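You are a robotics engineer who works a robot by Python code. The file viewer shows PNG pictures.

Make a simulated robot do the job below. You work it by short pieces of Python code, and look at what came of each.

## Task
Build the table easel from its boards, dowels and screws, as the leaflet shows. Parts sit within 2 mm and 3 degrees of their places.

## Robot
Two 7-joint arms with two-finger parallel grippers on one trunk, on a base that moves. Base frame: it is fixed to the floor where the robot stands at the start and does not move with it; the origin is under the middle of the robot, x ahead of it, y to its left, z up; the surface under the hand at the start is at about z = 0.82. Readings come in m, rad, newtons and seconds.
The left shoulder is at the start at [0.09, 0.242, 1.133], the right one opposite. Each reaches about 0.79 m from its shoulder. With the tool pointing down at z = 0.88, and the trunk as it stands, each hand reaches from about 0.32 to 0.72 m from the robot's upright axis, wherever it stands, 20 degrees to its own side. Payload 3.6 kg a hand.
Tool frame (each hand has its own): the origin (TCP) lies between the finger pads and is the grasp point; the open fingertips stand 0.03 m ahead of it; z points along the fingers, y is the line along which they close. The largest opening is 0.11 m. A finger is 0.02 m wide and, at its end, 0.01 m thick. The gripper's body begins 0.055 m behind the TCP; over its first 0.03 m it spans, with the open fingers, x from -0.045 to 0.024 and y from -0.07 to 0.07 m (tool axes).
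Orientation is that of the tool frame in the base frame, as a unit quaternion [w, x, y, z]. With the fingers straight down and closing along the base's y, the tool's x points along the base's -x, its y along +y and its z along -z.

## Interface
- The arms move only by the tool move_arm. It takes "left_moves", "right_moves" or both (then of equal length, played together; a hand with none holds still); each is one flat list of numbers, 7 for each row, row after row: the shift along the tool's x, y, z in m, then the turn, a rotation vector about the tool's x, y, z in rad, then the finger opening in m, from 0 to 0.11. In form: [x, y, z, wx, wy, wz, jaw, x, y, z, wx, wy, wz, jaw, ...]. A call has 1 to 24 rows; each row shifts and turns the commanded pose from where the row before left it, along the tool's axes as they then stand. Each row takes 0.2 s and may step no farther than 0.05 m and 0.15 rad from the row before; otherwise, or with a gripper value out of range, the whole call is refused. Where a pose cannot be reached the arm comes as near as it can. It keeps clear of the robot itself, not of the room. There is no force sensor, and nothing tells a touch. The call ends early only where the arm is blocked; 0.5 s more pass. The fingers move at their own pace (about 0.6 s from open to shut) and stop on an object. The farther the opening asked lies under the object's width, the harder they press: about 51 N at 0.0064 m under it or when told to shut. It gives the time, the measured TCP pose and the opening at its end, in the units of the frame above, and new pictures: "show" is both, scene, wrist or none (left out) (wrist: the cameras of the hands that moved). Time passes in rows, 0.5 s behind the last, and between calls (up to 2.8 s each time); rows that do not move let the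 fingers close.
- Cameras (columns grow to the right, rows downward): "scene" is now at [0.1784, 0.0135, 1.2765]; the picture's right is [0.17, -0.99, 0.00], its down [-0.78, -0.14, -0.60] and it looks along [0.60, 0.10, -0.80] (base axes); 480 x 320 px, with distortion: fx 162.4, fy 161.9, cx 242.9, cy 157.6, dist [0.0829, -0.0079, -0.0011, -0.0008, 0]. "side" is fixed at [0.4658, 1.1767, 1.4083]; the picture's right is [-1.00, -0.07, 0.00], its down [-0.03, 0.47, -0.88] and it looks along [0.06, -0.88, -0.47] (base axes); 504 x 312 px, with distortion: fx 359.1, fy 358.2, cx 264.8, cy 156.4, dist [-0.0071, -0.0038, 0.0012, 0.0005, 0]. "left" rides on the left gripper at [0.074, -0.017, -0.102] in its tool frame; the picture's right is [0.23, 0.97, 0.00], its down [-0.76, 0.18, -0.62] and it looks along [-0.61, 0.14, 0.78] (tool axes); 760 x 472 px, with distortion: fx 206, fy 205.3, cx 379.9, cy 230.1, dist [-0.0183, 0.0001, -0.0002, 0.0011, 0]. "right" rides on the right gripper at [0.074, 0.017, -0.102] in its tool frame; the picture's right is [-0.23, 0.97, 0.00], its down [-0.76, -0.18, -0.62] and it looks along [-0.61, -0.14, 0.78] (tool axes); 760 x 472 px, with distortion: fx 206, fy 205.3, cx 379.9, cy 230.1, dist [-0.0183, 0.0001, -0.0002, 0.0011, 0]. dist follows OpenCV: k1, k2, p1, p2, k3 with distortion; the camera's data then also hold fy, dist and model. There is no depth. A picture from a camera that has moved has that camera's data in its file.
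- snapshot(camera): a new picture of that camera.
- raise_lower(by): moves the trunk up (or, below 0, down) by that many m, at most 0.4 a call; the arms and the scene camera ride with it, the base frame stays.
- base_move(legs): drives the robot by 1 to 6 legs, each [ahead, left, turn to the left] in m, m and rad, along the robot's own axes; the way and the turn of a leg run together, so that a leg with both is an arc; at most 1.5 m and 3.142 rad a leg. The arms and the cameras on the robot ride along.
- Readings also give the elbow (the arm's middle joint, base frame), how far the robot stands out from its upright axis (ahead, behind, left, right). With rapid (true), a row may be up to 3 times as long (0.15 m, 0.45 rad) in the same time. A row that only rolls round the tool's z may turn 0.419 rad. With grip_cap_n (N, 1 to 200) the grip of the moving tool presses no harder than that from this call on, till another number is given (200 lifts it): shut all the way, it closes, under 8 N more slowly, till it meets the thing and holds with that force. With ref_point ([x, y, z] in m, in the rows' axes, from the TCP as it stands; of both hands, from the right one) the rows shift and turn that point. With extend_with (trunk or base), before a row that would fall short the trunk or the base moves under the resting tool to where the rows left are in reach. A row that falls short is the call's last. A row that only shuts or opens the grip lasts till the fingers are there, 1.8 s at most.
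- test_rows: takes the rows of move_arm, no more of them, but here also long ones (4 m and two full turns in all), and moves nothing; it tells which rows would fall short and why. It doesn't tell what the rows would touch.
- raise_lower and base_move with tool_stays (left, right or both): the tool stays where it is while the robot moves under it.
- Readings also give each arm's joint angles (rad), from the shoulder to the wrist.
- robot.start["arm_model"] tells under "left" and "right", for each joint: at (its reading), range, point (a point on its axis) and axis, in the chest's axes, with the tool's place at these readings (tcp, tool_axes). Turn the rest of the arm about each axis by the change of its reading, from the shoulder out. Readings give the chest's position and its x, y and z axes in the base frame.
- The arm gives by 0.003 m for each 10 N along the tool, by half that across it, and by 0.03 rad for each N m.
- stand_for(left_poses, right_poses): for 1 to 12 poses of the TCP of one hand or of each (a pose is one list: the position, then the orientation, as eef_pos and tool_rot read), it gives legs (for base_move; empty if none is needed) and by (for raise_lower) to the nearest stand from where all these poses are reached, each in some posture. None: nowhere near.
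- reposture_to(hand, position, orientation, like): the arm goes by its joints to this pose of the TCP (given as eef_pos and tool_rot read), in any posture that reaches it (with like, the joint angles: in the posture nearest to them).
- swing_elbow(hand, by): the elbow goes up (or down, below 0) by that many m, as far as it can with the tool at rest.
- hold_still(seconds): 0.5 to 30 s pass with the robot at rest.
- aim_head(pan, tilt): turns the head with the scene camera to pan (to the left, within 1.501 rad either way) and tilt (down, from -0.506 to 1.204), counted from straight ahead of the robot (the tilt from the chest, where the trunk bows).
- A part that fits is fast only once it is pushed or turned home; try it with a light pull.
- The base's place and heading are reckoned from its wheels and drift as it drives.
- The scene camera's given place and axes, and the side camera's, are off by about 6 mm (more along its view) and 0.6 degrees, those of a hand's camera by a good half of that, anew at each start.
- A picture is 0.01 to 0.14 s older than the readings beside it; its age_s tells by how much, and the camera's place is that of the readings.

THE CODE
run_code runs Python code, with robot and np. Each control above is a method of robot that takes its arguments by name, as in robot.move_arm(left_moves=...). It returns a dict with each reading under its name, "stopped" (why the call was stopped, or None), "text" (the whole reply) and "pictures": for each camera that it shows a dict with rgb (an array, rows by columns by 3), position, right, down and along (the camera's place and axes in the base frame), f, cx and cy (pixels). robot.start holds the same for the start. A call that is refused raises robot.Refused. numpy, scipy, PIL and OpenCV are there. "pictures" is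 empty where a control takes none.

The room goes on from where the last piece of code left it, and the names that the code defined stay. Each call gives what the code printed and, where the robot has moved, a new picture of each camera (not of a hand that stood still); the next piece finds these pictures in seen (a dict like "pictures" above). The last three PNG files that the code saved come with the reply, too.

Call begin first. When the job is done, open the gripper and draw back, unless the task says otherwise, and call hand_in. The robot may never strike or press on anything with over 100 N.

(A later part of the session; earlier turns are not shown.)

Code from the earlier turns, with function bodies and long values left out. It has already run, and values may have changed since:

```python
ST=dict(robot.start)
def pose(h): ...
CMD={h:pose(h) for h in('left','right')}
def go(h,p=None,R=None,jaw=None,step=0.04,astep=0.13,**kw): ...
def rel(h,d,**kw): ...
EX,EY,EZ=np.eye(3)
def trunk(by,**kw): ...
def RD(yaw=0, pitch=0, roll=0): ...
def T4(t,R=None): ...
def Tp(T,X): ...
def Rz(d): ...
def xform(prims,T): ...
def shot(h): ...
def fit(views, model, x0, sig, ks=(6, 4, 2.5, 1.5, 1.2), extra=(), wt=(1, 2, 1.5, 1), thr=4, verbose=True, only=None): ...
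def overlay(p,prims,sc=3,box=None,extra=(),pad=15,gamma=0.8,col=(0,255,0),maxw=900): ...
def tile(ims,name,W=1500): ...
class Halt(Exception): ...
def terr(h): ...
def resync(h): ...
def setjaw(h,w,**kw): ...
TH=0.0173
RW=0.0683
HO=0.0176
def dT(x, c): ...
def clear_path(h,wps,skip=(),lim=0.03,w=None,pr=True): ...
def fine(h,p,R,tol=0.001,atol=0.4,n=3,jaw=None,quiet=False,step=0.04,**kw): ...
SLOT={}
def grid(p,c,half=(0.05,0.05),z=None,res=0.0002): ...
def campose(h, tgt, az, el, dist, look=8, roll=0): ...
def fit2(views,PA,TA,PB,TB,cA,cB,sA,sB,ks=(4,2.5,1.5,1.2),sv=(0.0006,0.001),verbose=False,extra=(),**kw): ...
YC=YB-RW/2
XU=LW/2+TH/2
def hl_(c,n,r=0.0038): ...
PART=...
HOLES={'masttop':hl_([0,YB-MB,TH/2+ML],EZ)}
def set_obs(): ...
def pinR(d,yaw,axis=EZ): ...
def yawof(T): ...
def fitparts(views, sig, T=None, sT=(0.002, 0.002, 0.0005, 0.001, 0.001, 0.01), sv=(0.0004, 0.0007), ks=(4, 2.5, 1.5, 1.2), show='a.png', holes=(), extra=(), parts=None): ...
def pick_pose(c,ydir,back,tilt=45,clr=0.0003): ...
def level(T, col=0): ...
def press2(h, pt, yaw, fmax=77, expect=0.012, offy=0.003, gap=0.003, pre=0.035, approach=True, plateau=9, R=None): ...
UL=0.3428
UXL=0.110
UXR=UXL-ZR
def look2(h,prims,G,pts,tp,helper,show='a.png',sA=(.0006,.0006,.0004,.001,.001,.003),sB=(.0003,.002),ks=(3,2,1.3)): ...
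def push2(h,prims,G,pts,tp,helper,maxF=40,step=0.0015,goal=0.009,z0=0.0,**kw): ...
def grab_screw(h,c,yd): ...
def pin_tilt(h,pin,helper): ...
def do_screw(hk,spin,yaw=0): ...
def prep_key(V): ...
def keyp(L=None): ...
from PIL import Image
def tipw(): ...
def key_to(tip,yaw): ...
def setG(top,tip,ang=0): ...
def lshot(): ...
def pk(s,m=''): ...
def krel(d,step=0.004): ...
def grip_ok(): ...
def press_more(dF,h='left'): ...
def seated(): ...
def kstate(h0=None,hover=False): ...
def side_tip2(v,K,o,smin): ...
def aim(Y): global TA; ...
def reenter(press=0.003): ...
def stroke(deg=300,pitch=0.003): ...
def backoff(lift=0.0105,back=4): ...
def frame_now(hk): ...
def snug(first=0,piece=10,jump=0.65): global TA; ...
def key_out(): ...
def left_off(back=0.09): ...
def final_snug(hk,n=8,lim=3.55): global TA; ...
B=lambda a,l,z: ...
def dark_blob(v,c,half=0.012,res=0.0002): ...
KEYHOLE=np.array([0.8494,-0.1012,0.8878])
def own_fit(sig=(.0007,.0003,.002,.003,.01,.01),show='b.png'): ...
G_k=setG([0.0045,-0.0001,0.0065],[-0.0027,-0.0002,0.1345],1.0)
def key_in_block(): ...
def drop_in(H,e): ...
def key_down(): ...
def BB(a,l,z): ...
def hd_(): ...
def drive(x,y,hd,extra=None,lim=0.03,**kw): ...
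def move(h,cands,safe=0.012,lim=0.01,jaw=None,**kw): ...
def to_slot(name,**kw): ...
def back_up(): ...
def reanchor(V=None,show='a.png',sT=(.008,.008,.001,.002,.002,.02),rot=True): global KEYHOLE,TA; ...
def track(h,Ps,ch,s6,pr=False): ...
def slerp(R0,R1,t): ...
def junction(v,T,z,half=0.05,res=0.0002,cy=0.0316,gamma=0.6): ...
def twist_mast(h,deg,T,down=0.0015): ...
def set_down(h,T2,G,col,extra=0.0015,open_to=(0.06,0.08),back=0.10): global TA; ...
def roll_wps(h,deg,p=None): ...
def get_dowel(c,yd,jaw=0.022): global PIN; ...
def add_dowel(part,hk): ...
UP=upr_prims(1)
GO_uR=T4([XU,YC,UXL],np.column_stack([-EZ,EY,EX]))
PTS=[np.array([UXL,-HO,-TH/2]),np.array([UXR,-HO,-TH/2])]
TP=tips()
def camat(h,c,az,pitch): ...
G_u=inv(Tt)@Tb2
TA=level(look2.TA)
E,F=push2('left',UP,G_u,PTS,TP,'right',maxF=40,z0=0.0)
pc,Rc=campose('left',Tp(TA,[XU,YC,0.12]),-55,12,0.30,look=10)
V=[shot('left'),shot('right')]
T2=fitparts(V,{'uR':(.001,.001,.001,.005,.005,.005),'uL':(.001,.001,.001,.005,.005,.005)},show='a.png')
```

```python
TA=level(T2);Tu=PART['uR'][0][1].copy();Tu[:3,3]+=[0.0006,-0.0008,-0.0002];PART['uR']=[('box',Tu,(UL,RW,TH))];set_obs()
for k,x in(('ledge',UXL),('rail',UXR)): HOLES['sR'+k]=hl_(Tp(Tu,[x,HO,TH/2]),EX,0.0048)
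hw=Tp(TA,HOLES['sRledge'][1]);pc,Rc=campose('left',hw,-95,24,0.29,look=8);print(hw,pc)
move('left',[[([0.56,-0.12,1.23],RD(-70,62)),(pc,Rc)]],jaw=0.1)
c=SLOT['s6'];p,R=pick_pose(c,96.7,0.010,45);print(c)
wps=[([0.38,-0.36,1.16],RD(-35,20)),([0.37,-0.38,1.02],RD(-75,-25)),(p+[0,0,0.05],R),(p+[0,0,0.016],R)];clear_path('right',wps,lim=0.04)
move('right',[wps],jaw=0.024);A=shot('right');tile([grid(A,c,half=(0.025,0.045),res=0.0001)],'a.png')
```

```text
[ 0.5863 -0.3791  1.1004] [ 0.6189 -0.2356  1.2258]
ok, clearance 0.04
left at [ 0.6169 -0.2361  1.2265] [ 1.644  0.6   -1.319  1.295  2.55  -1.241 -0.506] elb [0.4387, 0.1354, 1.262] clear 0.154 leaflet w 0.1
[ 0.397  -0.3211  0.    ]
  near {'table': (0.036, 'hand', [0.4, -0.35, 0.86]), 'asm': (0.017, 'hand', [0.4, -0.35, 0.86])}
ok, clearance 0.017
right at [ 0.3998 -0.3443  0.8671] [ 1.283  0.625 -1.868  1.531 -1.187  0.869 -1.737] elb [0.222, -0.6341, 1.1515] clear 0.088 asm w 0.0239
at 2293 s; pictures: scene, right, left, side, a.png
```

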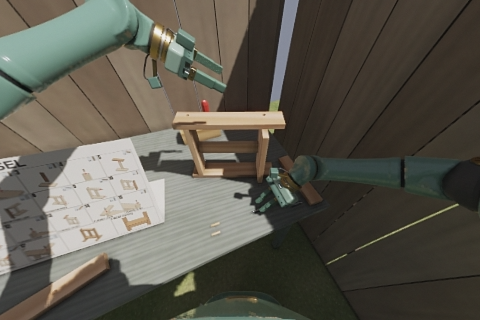

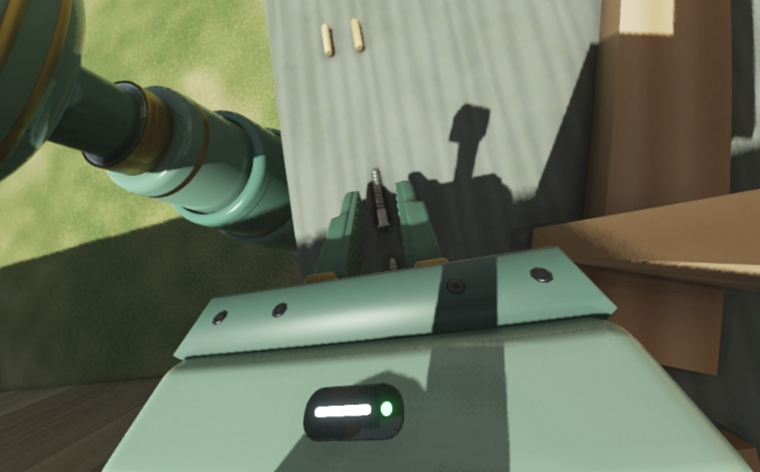

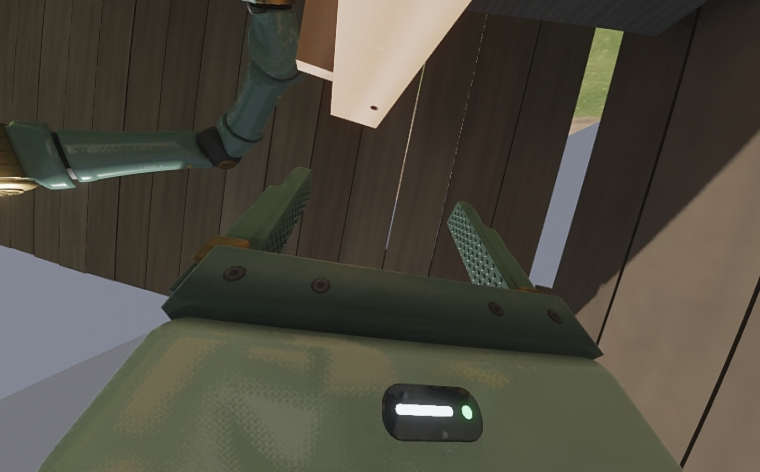

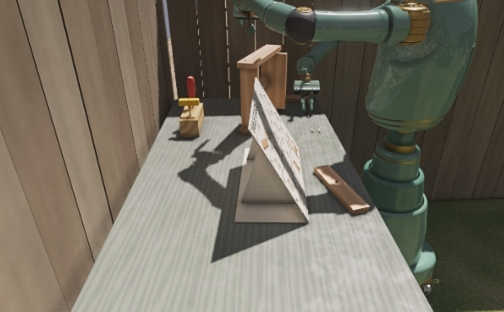

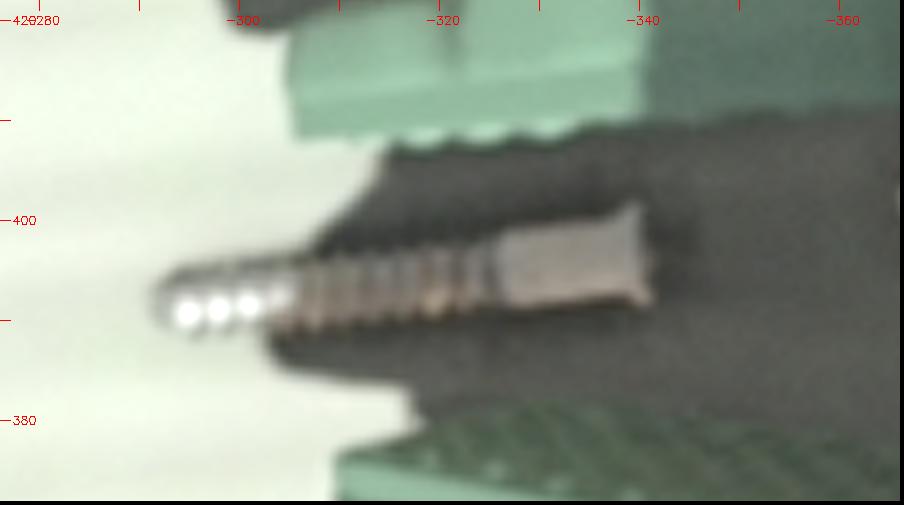

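```python
SPIN,im=grab_screw('right',[0.3938,-0.3159],96.3);Image.fromarray(im).save('c.png');print(SPIN)
R=pinR(SPIN[1],0,EZ)
wps=[([0.36,-0.37,1.03],RD(-80,-25)),([0.37,-0.39,1.18],RD(-40,15)),([0.45,-0.39,1.20],RD(-5,38)),(hw+[0,0,0.03]-R@SPIN[0],R)];clear_path('right',wps,lim=0.04)
move('right',[wps]);SPIN=pin_tilt('right',SPIN,'left');print(SPIN)
```

```text
width 0.0053 0.0053
 fit: pts [(17, 18)] med px 0.34
  inhand [-0.4211 -0.4261 -0.2991] [0.2282 0.1359 9.0279]
(array([ 0.0174, -0.0004,  0.052 ]), array([ 0.7071, -0.0003,  0.7071]), 0.045, 0.0033)
  near {'asm': (0.029, 'hand', [0.39, -0.35, 0.94]), 'other': (0.038, 'hand', [0.56, -0.38, 1.18])}
ok, clearance 0.029
right at [ 0.5603 -0.3804  1.1757] [ 2.244  0.429 -2.126  1.841 -2.211  0.995 -2.016] elb [0.2408, -0.5828, 1.4035] clear 0.167 fenceR w 0.0053
  pin [-0. -0.] [-0.   1.   0.   0.4  1.3  0.2  1.3 -0.3  1. ] sd 0.6
(array([ 0.0181, -0.0004,  0.0513]), array([0.7068, 0.0006, 0.7074]), 0.045, 0.0033)
at 2304 s; pictures: scene, right, side, c.png, b.png
```

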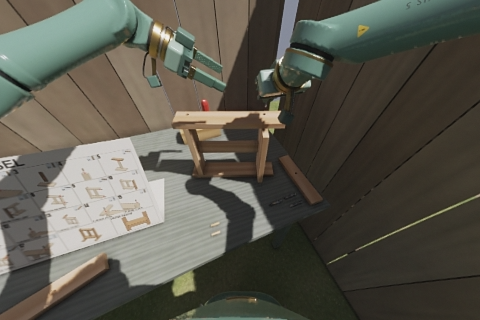

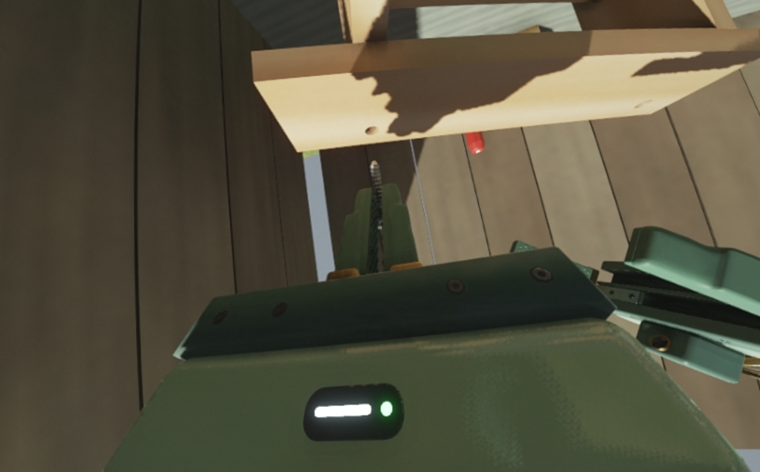

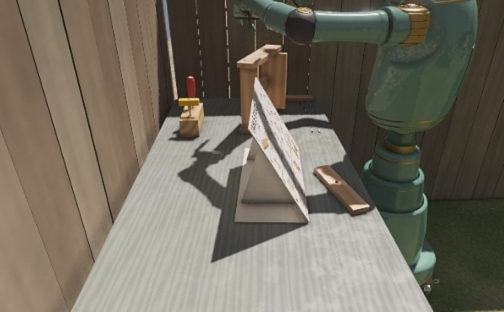

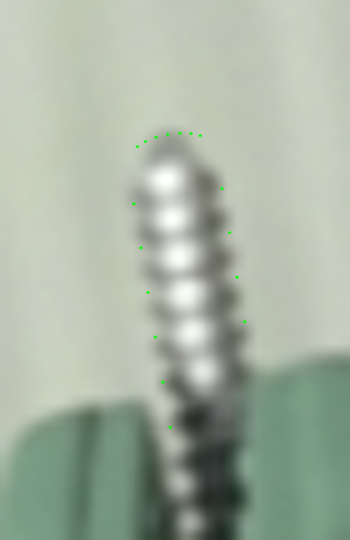

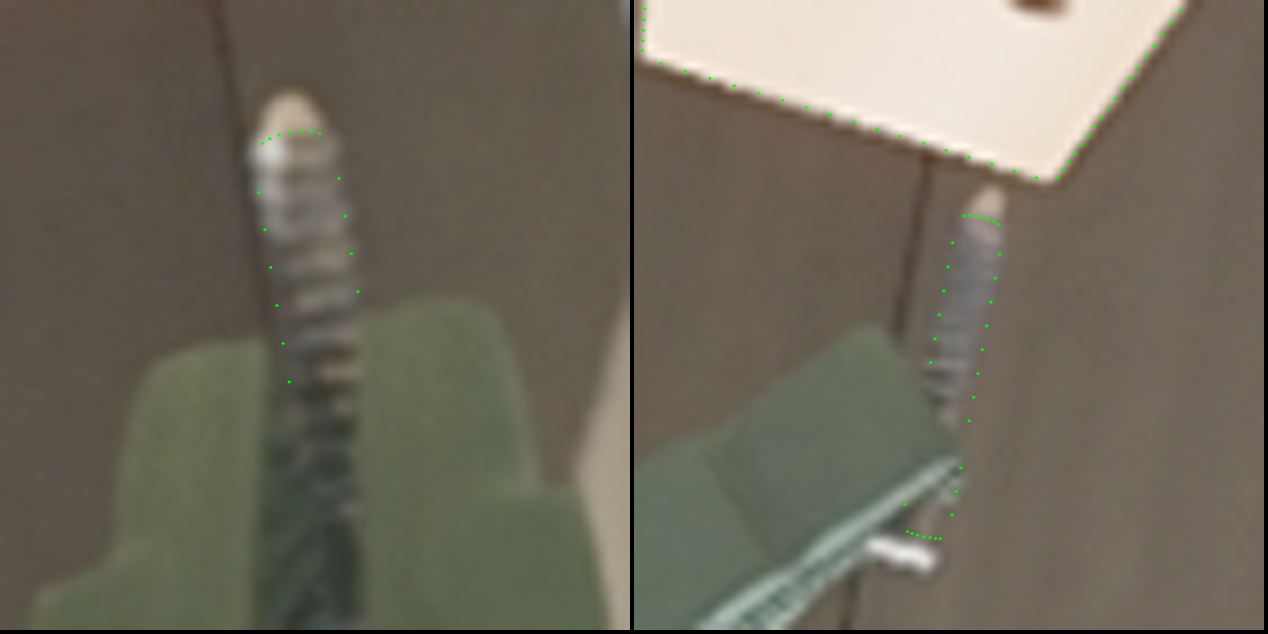

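```python
d=np.array([0.669,0,0.745]);d/=np.linalg.norm(d);SPIN=(SPIN[0],d,0.045,0.0033)
print(do_screw('sRledge',SPIN,0))
```

```text
entered [[1.0, -0.9, -6.6], [-0.8, 0.3, -2.9], [-0.3, -0.8, -2.7], [0.1, -0.3, -2.2], [0.4, -0.5, -1.4], [-0.2, 0.4, -0.4], [-0.0, 0.1, 1.7]]
  feed [(3.0, 3, [0.0, 0.7]), (4.7, 4, [-0.1, -0.3]), (7.2, 2, [-0.1, 0.5]), (9.2, 2, [-0.1, 0.6]), (11.5, 1, [-0.5, -0.3]), (13.3, 2, [-0.6, -0.5]), (15.6, 0, [0.3, -0.5]), (16.1, 7, [-0.1, -0.5]), (17.6, 5, [0.2, -0.4])]
  screw sRledge height 29.3 tilt [1.1 2.5] off [0.  0.4] frame [0.1 0.1 0.8] -0.04
True
at 2317 s; pictures: scene, right, side, b.png, a.png
```

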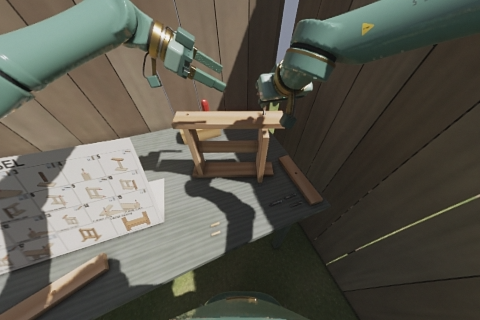

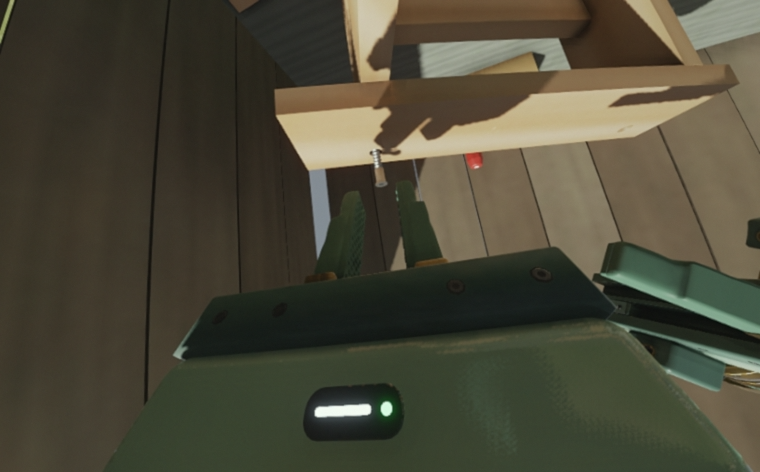

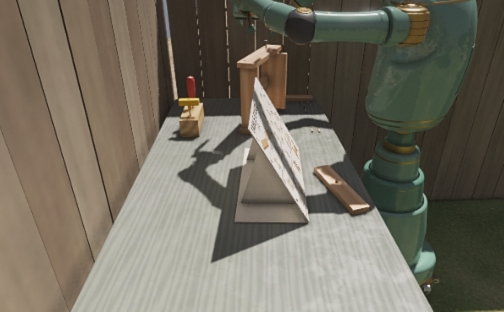

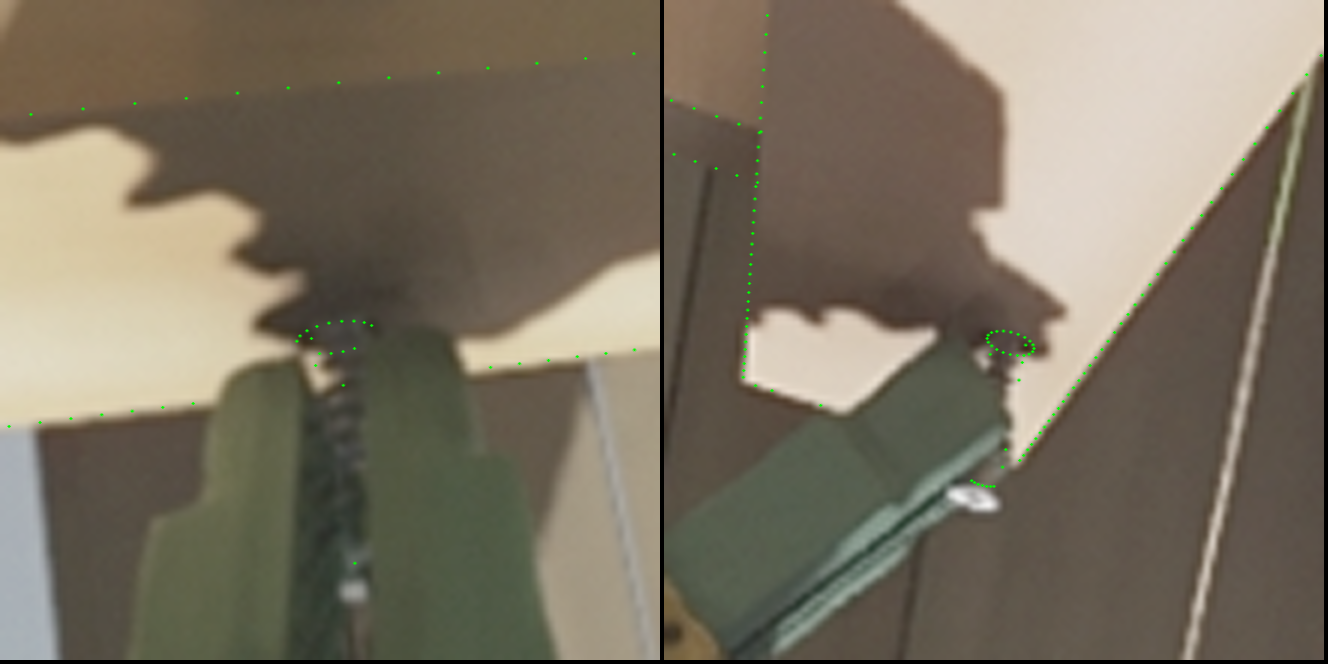

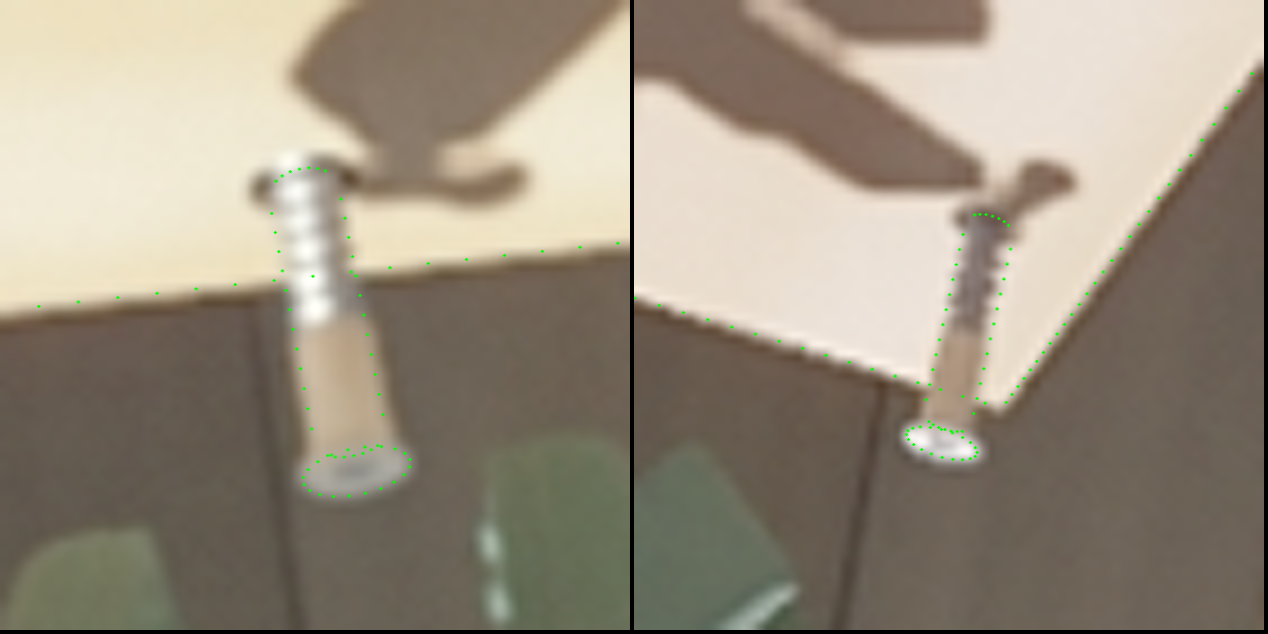

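```python
hw=Tp(TA,HOLES['sRrail'][1]);pc,Rc=campose('left',hw,-85,24,0.29,look=8);print(hw,pc)
move('left',[[(pc,Rc)]],jaw=0.1)
c=SLOT['s4']+[0.002,-0.004,0];p,R=pick_pose(c,96.7,0.010,45);print(c)
wps=[([0.45,-0.39,1.20],RD(-5,38)),([0.38,-0.39,1.16],RD(-35,20)),([0.37,-0.42,1.02],RD(-75,-25)),(p+[0,0,0.05],R),(p+[0,0,0.016],R)];clear_path('right',wps,lim=0.04)
move('right',[wps],jaw=0.024);A=shot('right');tile([grid(A,c,half=(0.025,0.045),res=0.0001)],'a.png')
```

```text
[ 0.6402 -0.1403  1.1002] [0.6475 0.0067 1.2256]
ok, clearance 0.066
left at [0.6477 0.0126 1.224 ] [ 1.573  1.077 -1.199  1.292  2.773 -1.55  -0.599] elb [0.3662, 0.2641, 1.2502] clear 0.157 leaflet w 0.1
[ 0.4072 -0.3896  0.    ]
  near {'table': (0.036, 'hand', [0.41, -0.41, 0.86]), 'foot1': (0.039, 'hand', [0.41, -0.41, 0.86])}
ok, clearance 0.036
right at [ 0.4081 -0.4161  0.8675] [ 1.314  0.71  -1.885  1.415 -1.094  1.031 -1.997] elb [0.2069, -0.6524, 1.1651] clear 0.102 fenceR w 0.0244
at 2326 s; pictures: scene, right, left, side, a.png
```

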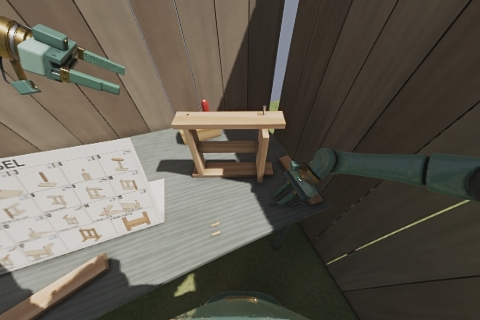

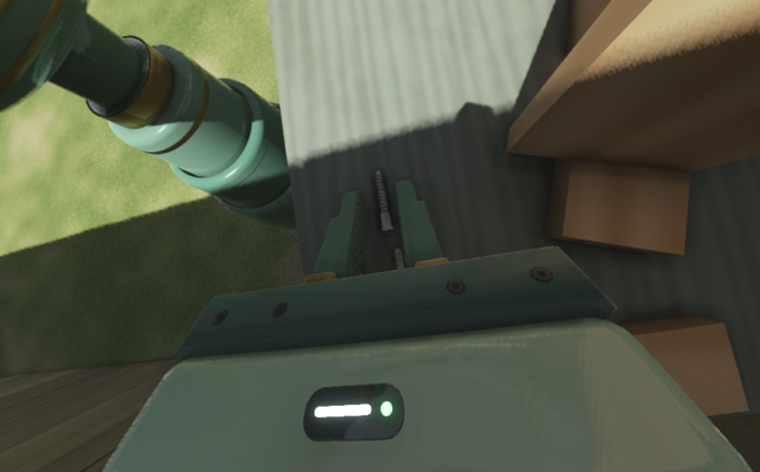

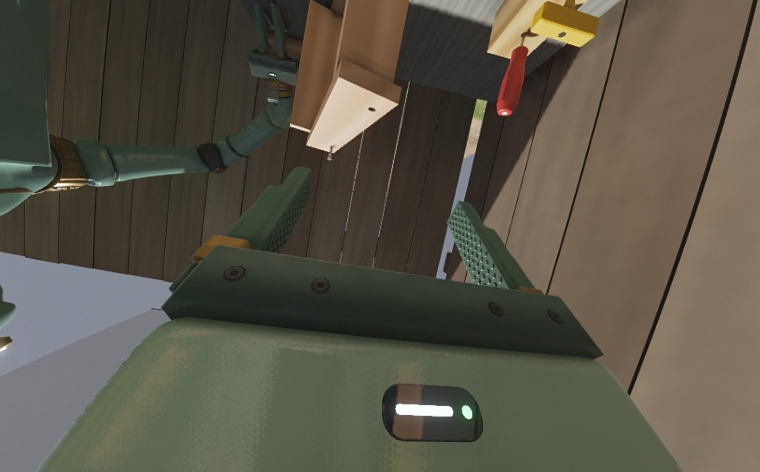

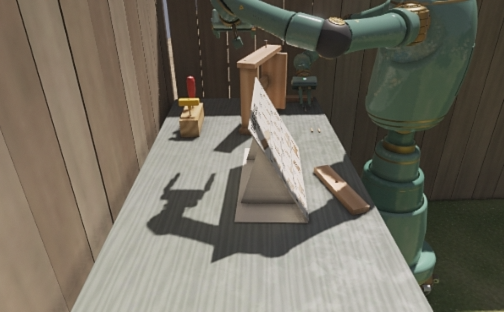

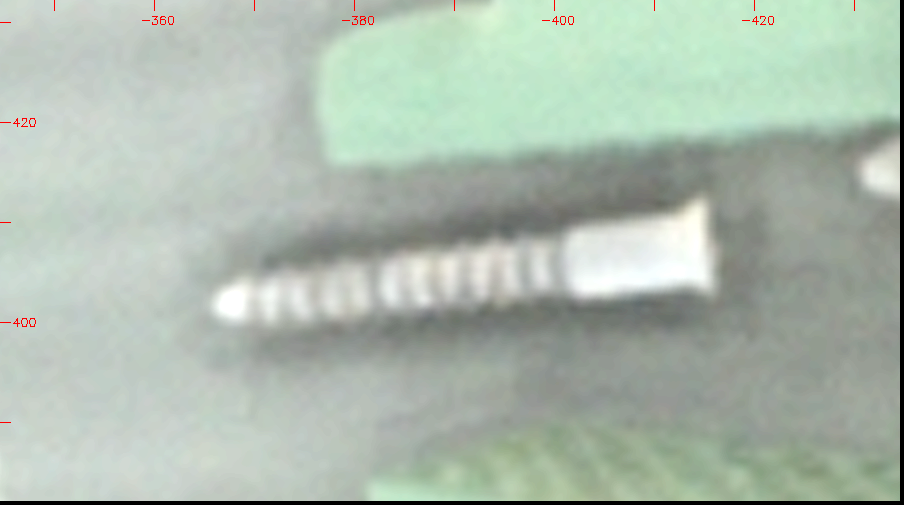

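```python
SPIN,im=grab_screw('right',[0.4048,-0.3908],96.8);print(SPIN)
d=np.array([0.669,0,0.745]);d/=np.linalg.norm(d);SPIN=(SPIN[0]+[0.0007,0,-0.0007],d,0.045,0.0033)
R=pinR(SPIN[1],5,EZ)
wps=[([0.37,-0.41,1.03],RD(-80,-25)),([0.37,-0.36,1.18],RD(-40,15)),([0.48,-0.24,1.21],RD(-5,38)),(hw+[0,0,0.03]-R@SPIN[0],R)];clear_path('right',wps,lim=0.04)
move('right',[wps]);S2=pin_tilt('right',SPIN,'left');print(S2)
```

```text
width 0.0051 0.0051
 fit: pts [(6, 18)] med px 0.08
  inhand [-0.6389 -0.3317  0.7422] [0.2682 0.2345 9.888 ]
(array([ 0.0172, -0.0003,  0.0519]), array([0.7071, 0.0007, 0.7071]), 0.045, 0.0033)
  near {'other': (0.034, 'hand', [0.62, -0.14, 1.18])}
ok, clearance 0.034
right at [ 0.6222 -0.1413  1.1817] [ 2.108 -0.295 -1.991  1.066 -1.885  1.094 -2.279] elb [0.3082, -0.3687, 1.37] clear 0.191 asm w 0.0051
  pin [-1.7  0. ] [ 0.6 -0.1 -0.1  0.1 -1.8  1.2 -0.2  0.3 -1. ] sd 0.7
(array([ 0.0175, -0.0004,  0.0523]), array([ 0.6462, -0.0007,  0.7632]), 0.045, 0.0033)
at 2336 s; pictures: scene, right, side, b.png
```

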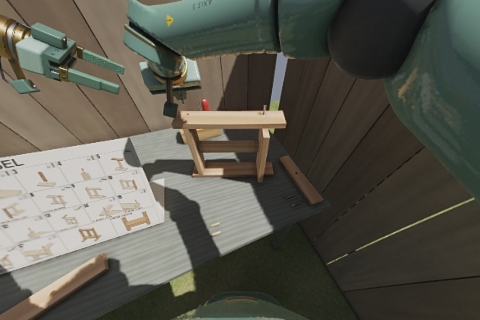

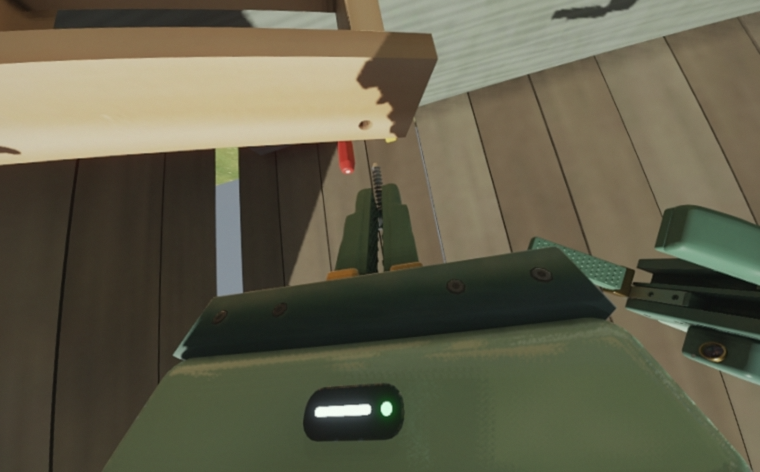

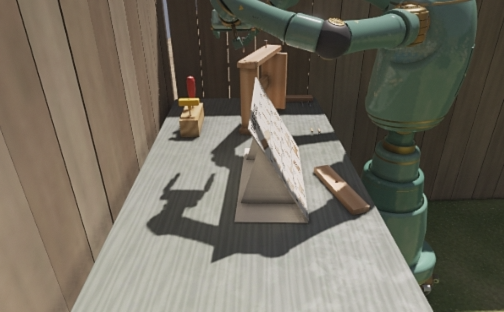

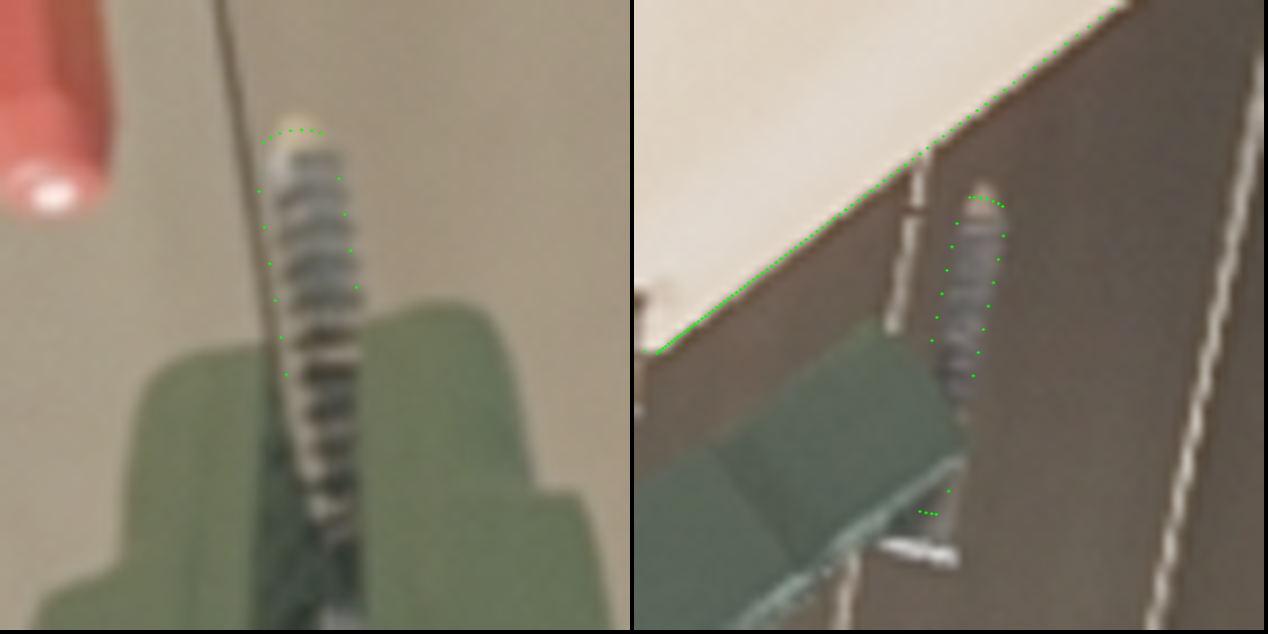

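```python
d=SPIN[1]+S2[1];d/=np.linalg.norm(d);SPIN=((SPIN[0]+S2[0])/2,d,0.045,0.0033)
print(do_screw('sRrail',SPIN,5))
```

```text
entered [[-0.9, -0.8, -6.6], [-0.6, 0.2, -1.9], [0.5, -0.2, -0.9], [0.4, 0.8, 0.6], [0.9, 0.0, 1.9]]
  feed [(3.7, 1, [1.4, 0.7]), (5.5, 2, [0.8, 0.4]), (7.4, 2, [0.4, -0.1]), (9.3, 2, [0.1, -0.2]), (11.1, 3, [0.2, -0.0]), (12.6, 6, [0.3, 0.2]), (14.7, 5, [0.3, 0.6]), (16.5, 6, [0.4, 0.4]), (17.1, 8, [0.1, 0.3])]
  screw sRrail height 28.9 tilt [0.8 0. ] off [0.  0.2] frame [ 0.1 -0.1  1. ] 0.03
True
at 2348 s; pictures: scene, right, side, b.png, a.png
```

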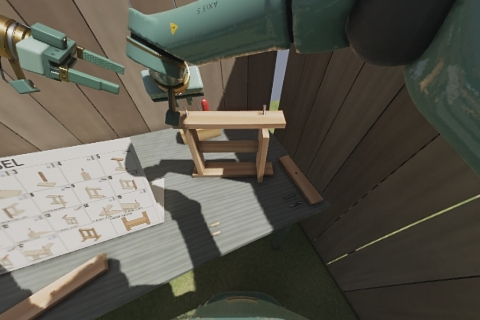

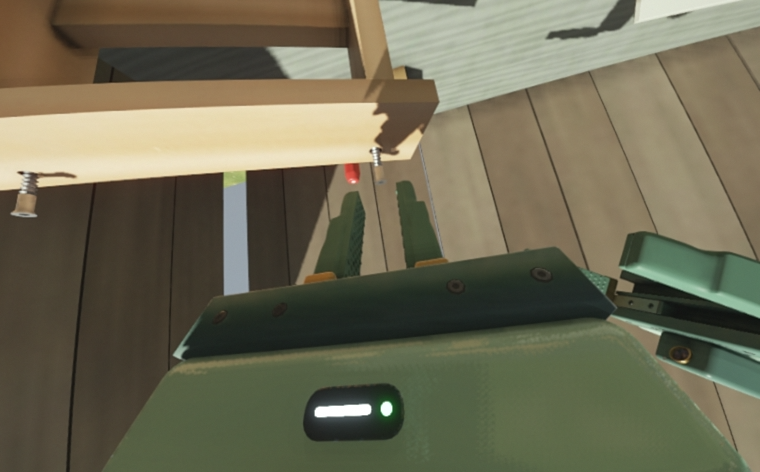

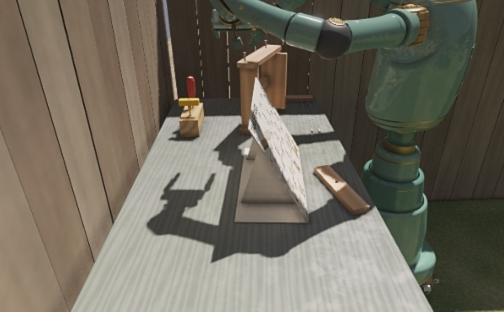

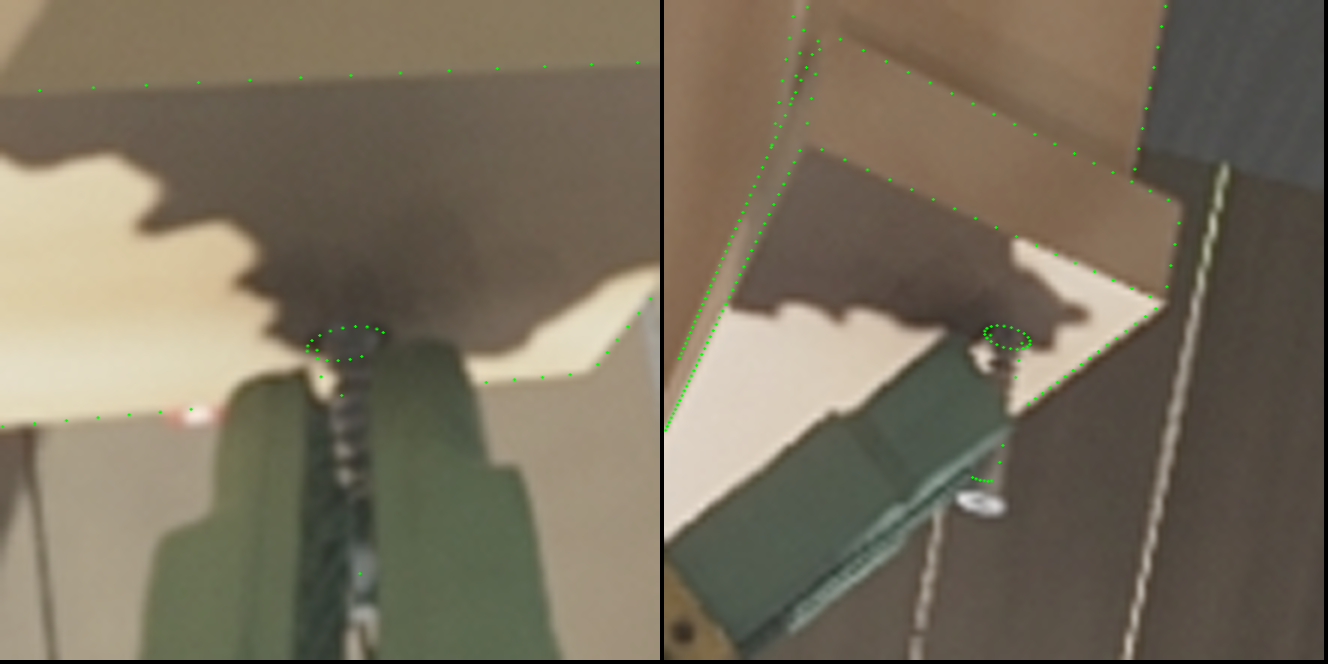

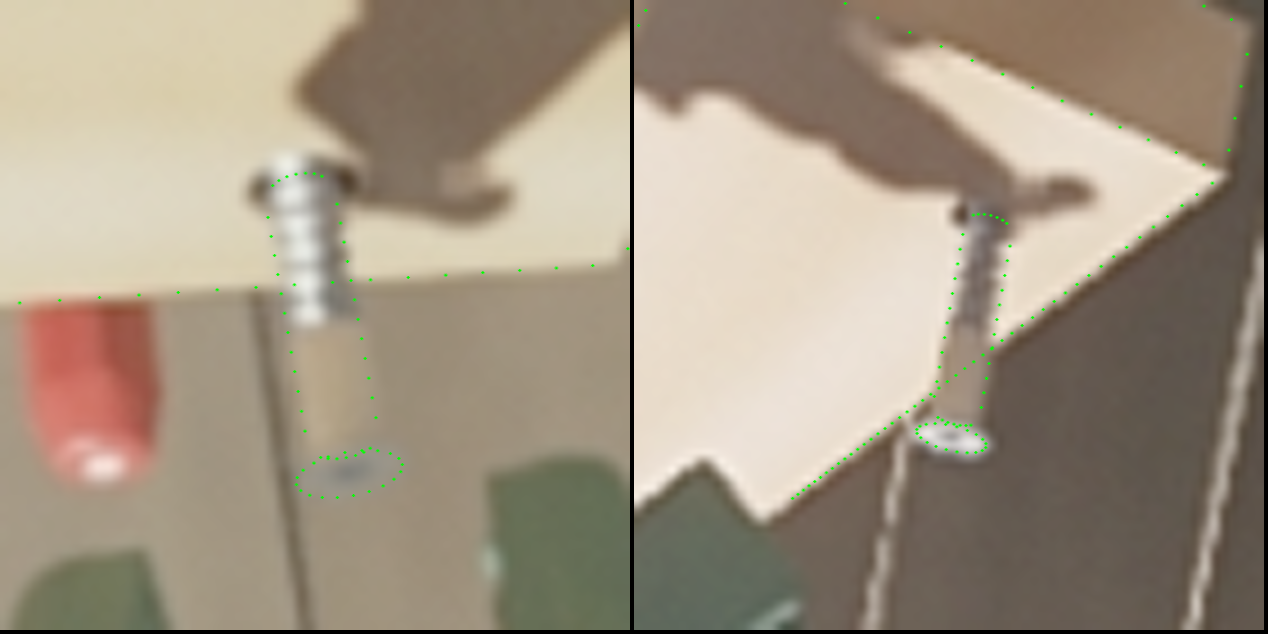

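```python
rel('right',[-0.03,0,0.04],quiet=True,check=False)
move('right',[[(BB(0.48,-0.15,1.25),RD(hd_()-15,25))]],jaw=0.1)
move('left',[[([0.56,0.02,1.24],RD(-55,45)),(BB(0.47,0.17,1.23),RD(hd_()-20,25))]],jaw=0.06)
trunk(1.31-ST['chest position'][2]);resync('left');resync('right')
print(KEYHOLE);drive(0.10,-0.012,46)
move('right',[[([0.72,0.0,1.28],RD(-20,10)),([0.83,-0.07,1.2],RD(-70,0)),(np.r_[KEYHOLE[:2],1.04],RD(-82,0))]],jaw=0.1)
v=shot('right');prep_key([v]);K0=T4(np.r_[KEYHOLE[:2],0.9553],Rz(8))
x=fit([v],lambda x,iv:xform(keyp(),dT(x,K0[:3,3])@K0),np.zeros(6),[.008,.008,.0004,.01,.01,.05],ks=(14,8,4,2.5,1.5));K1=dT(x,K0[:3,3])@K0;print((x*1000).round(1),yawof(K1))
tile([overlay(v,xform(keyp(),K1),sc=6,maxw=700)],'a.png')
```

```text
ok, clearance 0.086
right at [ 0.4573 -0.4343  1.2492] [ 2.55   0.508 -2.126  1.88  -1.73   1.497 -2.129] elb [0.1722, -0.5931, 1.4655] clear 0.165 fenceR w 0.1003
ok, clearance 0.106
left at [ 0.5246 -0.1229  1.231 ] [ 1.983  0.822 -1.491  2.007  2.131 -1.78   1.415] elb [0.4021, 0.2026, 1.3395] clear 0.236 leaflet w 0.0601
chest [0.0509, -0.1766, 1.3091] [-0.423, 0.34] None {}
[ 0.8525 -0.1004  0.8878]
  drive clearance 0.140 sRrail
base [0.1027, -0.0091, 0.802] None {}
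ok, clearance 0.055
right at [ 0.8525 -0.1     1.0419] [ 1.702  1.169 -1.997  1.009 -1.794  1.525 -1.555] elb [0.6053, -0.2313, 1.3074] clear 0.114 sRrail w 0.1003
 fit: pts [(98, 112)] med px 0.23
[ 6.   1.   0.1  8.5  0.1 16.5] 8.946017992977056
at 2368 s; pictures: scene, right, left, side, a.png
```

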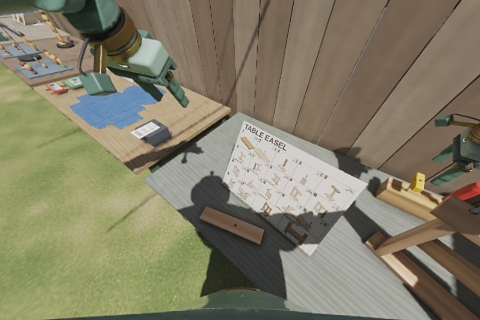

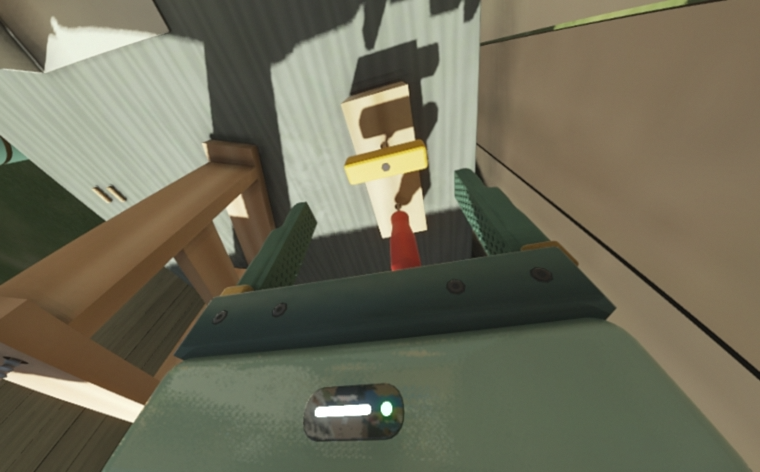

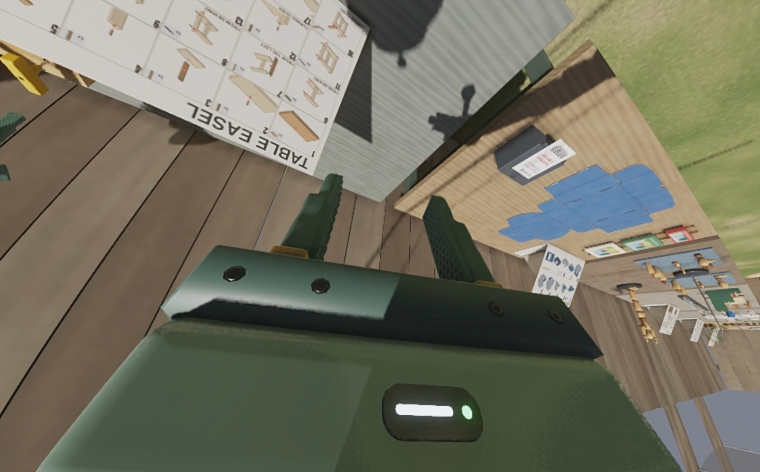

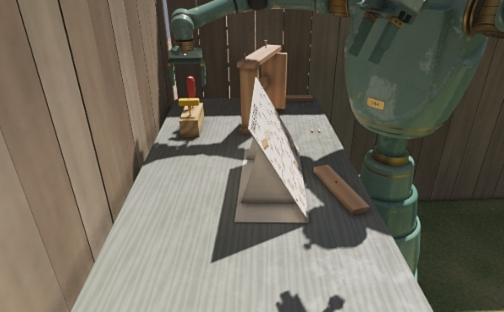

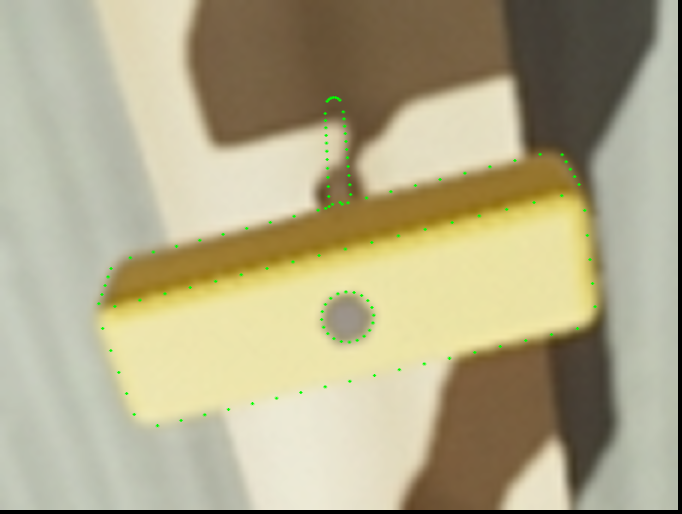

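```python
def pick_key(K1):
    global G_k,KEYHOLE
    R=RD(yawof(K1)-90,0);fine('right',K1[:3,3]+[0,0,0.036],R,n=2,tol=0.0012,jaw=0.095)
    v=shot('right');prep_key([v]);x=fit([v],lambda x,iv:xform(keyp(),dT(x,K1[:3,3])@K1),np.zeros(6),[.002,.002,.0003,.003,.003,.02],ks=(5,3,1.5));K2=dT(x,K1[:3,3])@K1;print((x*1000).round(1),yawof(K2))
    b=CMD['right'][0]-v['T'][0];R=RD(yawof(K2)-90,0);go('right',K2[:3,3]+b+[0,0,0.001],R,step=0.012,quiet=True,check=False)
    setjaw('right',0.082);setjaw('right',0.0,grip_cap_n=10);setjaw('right',0.0,grip_cap_n=200);print('width',ST['right_width'],terr('right'))
    for dz in(0.01,0.03,0.04,0.03):
        krel([0,0,dz],0.015);e=terr('right')[0]
        if e[2]<-3: raise Halt('key stuck %s'%e)
    KEYHOLE=np.r_[K2[:2,3],0.8878];G_k=setG([0,0,0.001],[0,0,0.1292],0);G_k=own_fit(sig=(.002,.0005,.002,.004,.01,.01));print(ST['right_width'])
pick_key(K1)
```

```text
near {'tools': (0.006, 'hand', [0.86, -0.1, 0.99])}
right fine err [ 0.4 -0.9 -0.5] 0.17 deg iters 1
 fit: pts [(100, 117)] med px 0.33
[ 0.2 -0.5  0.1  0.2  1.7  0.8] 8.991387298216349
width 0.0753 (array([-0.6, -2.9, -2.2]), array([-0.31, -0.05,  0.21]))
  key fit [ 2.1  0.1 -0.5 -3.7  6.7  0.3] tip [  2.9   0.5 128.7] top [2.  0.  0.5] hex [378.3718 221.141 ]
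0.0753
at 2376 s; pictures: scene, right, side, b.png
```

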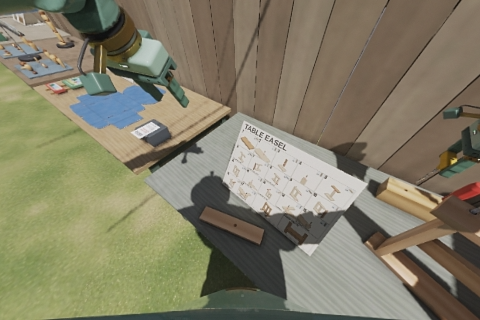

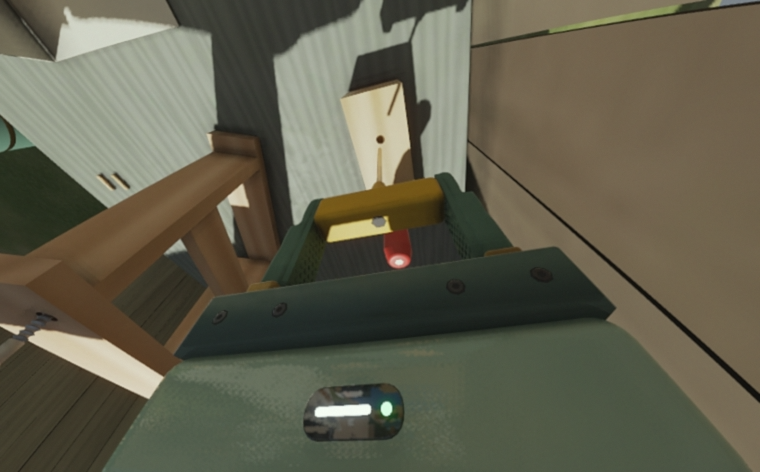

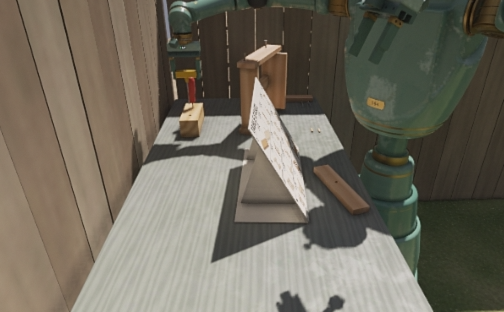

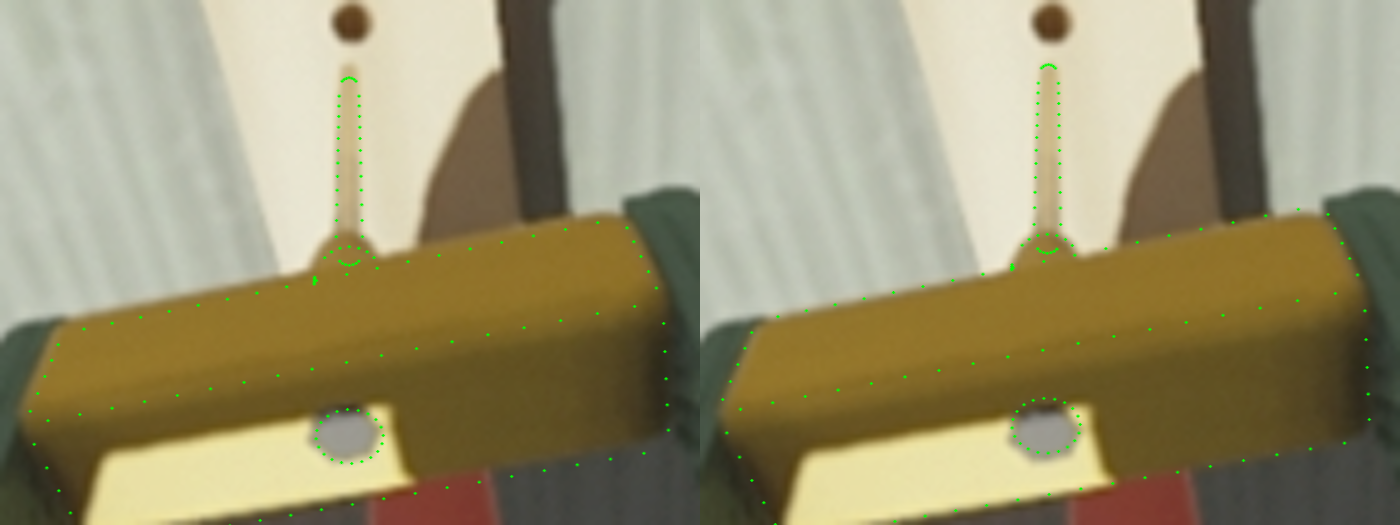

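```python
move('right',[[key_to([0.83,-0.06,1.06],-82),key_to([0.78,-0.02,1.12],-82)]])
trunk(1.41-ST['chest position'][2]);resync('left');resync('right');print(tipw())
move('right',[[key_to(np.r_[BB(0.44,-0.26,0)[:2],1.20],hd_()-70)]])
drive(0.112,-0.166,6,extra=tipw()[None]);print(tipw(),pose('left')[0])
move('left',[[([0.50,-0.15,1.24],RD(-25,50))]],jaw=0.06)
V=[shot('left'),shot('right')];prep_key(V[::-1]);V[1]['occ']+=xform(keyp()[:1],T4(*V[1]['T'])@G_k);reanchor(V)
```

```text
ok, clearance 0.092
right at [ 0.7773 -0.0238  1.247 ] [ 2.21   1.143 -1.988  1.353 -2.133  2.169 -1.496] elb [0.5945, -0.2412, 1.3815] clear 0.212 asm w 0.0753
chest [0.1093, -0.0018, 1.4076] [-0.523, 0.24] None {}
[ 0.7797 -0.0206  1.2169]
ok, clearance 0.206
right at [0.5952 0.1255 1.3305] [ 2.004  0.869 -1.763  1.772 -1.969  2.025 -1.709] elb [0.5972, -0.1635, 1.4902] clear 0.303 sRrail w 0.0753
  drive clearance 0.072 sRledge
base [0.1111, -0.1639, 0.099] None {}
[ 0.5713 -0.3759  1.2018] [0.5607 0.0507 1.3744]
ok, clearance 0.127
left at [ 0.4986 -0.1461  1.2395] [ 1.559  0.391 -1.71   2.274  1.045 -1.599  1.976] elb [0.3999, 0.2035, 1.3937] clear 0.283 leaflet w 0.0601
 fit: pts [(386, 400), (180, 183)] med px 0.17
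  frame [ 3.6  0.  -0.1] [ 0.08 -0.05  0.28] sd [0.3 0.4 0.4]
  shift [ 3.5  0.1 -0. ] turn 0.28
at 2390 s; pictures: scene, right, left, side, a.png
```

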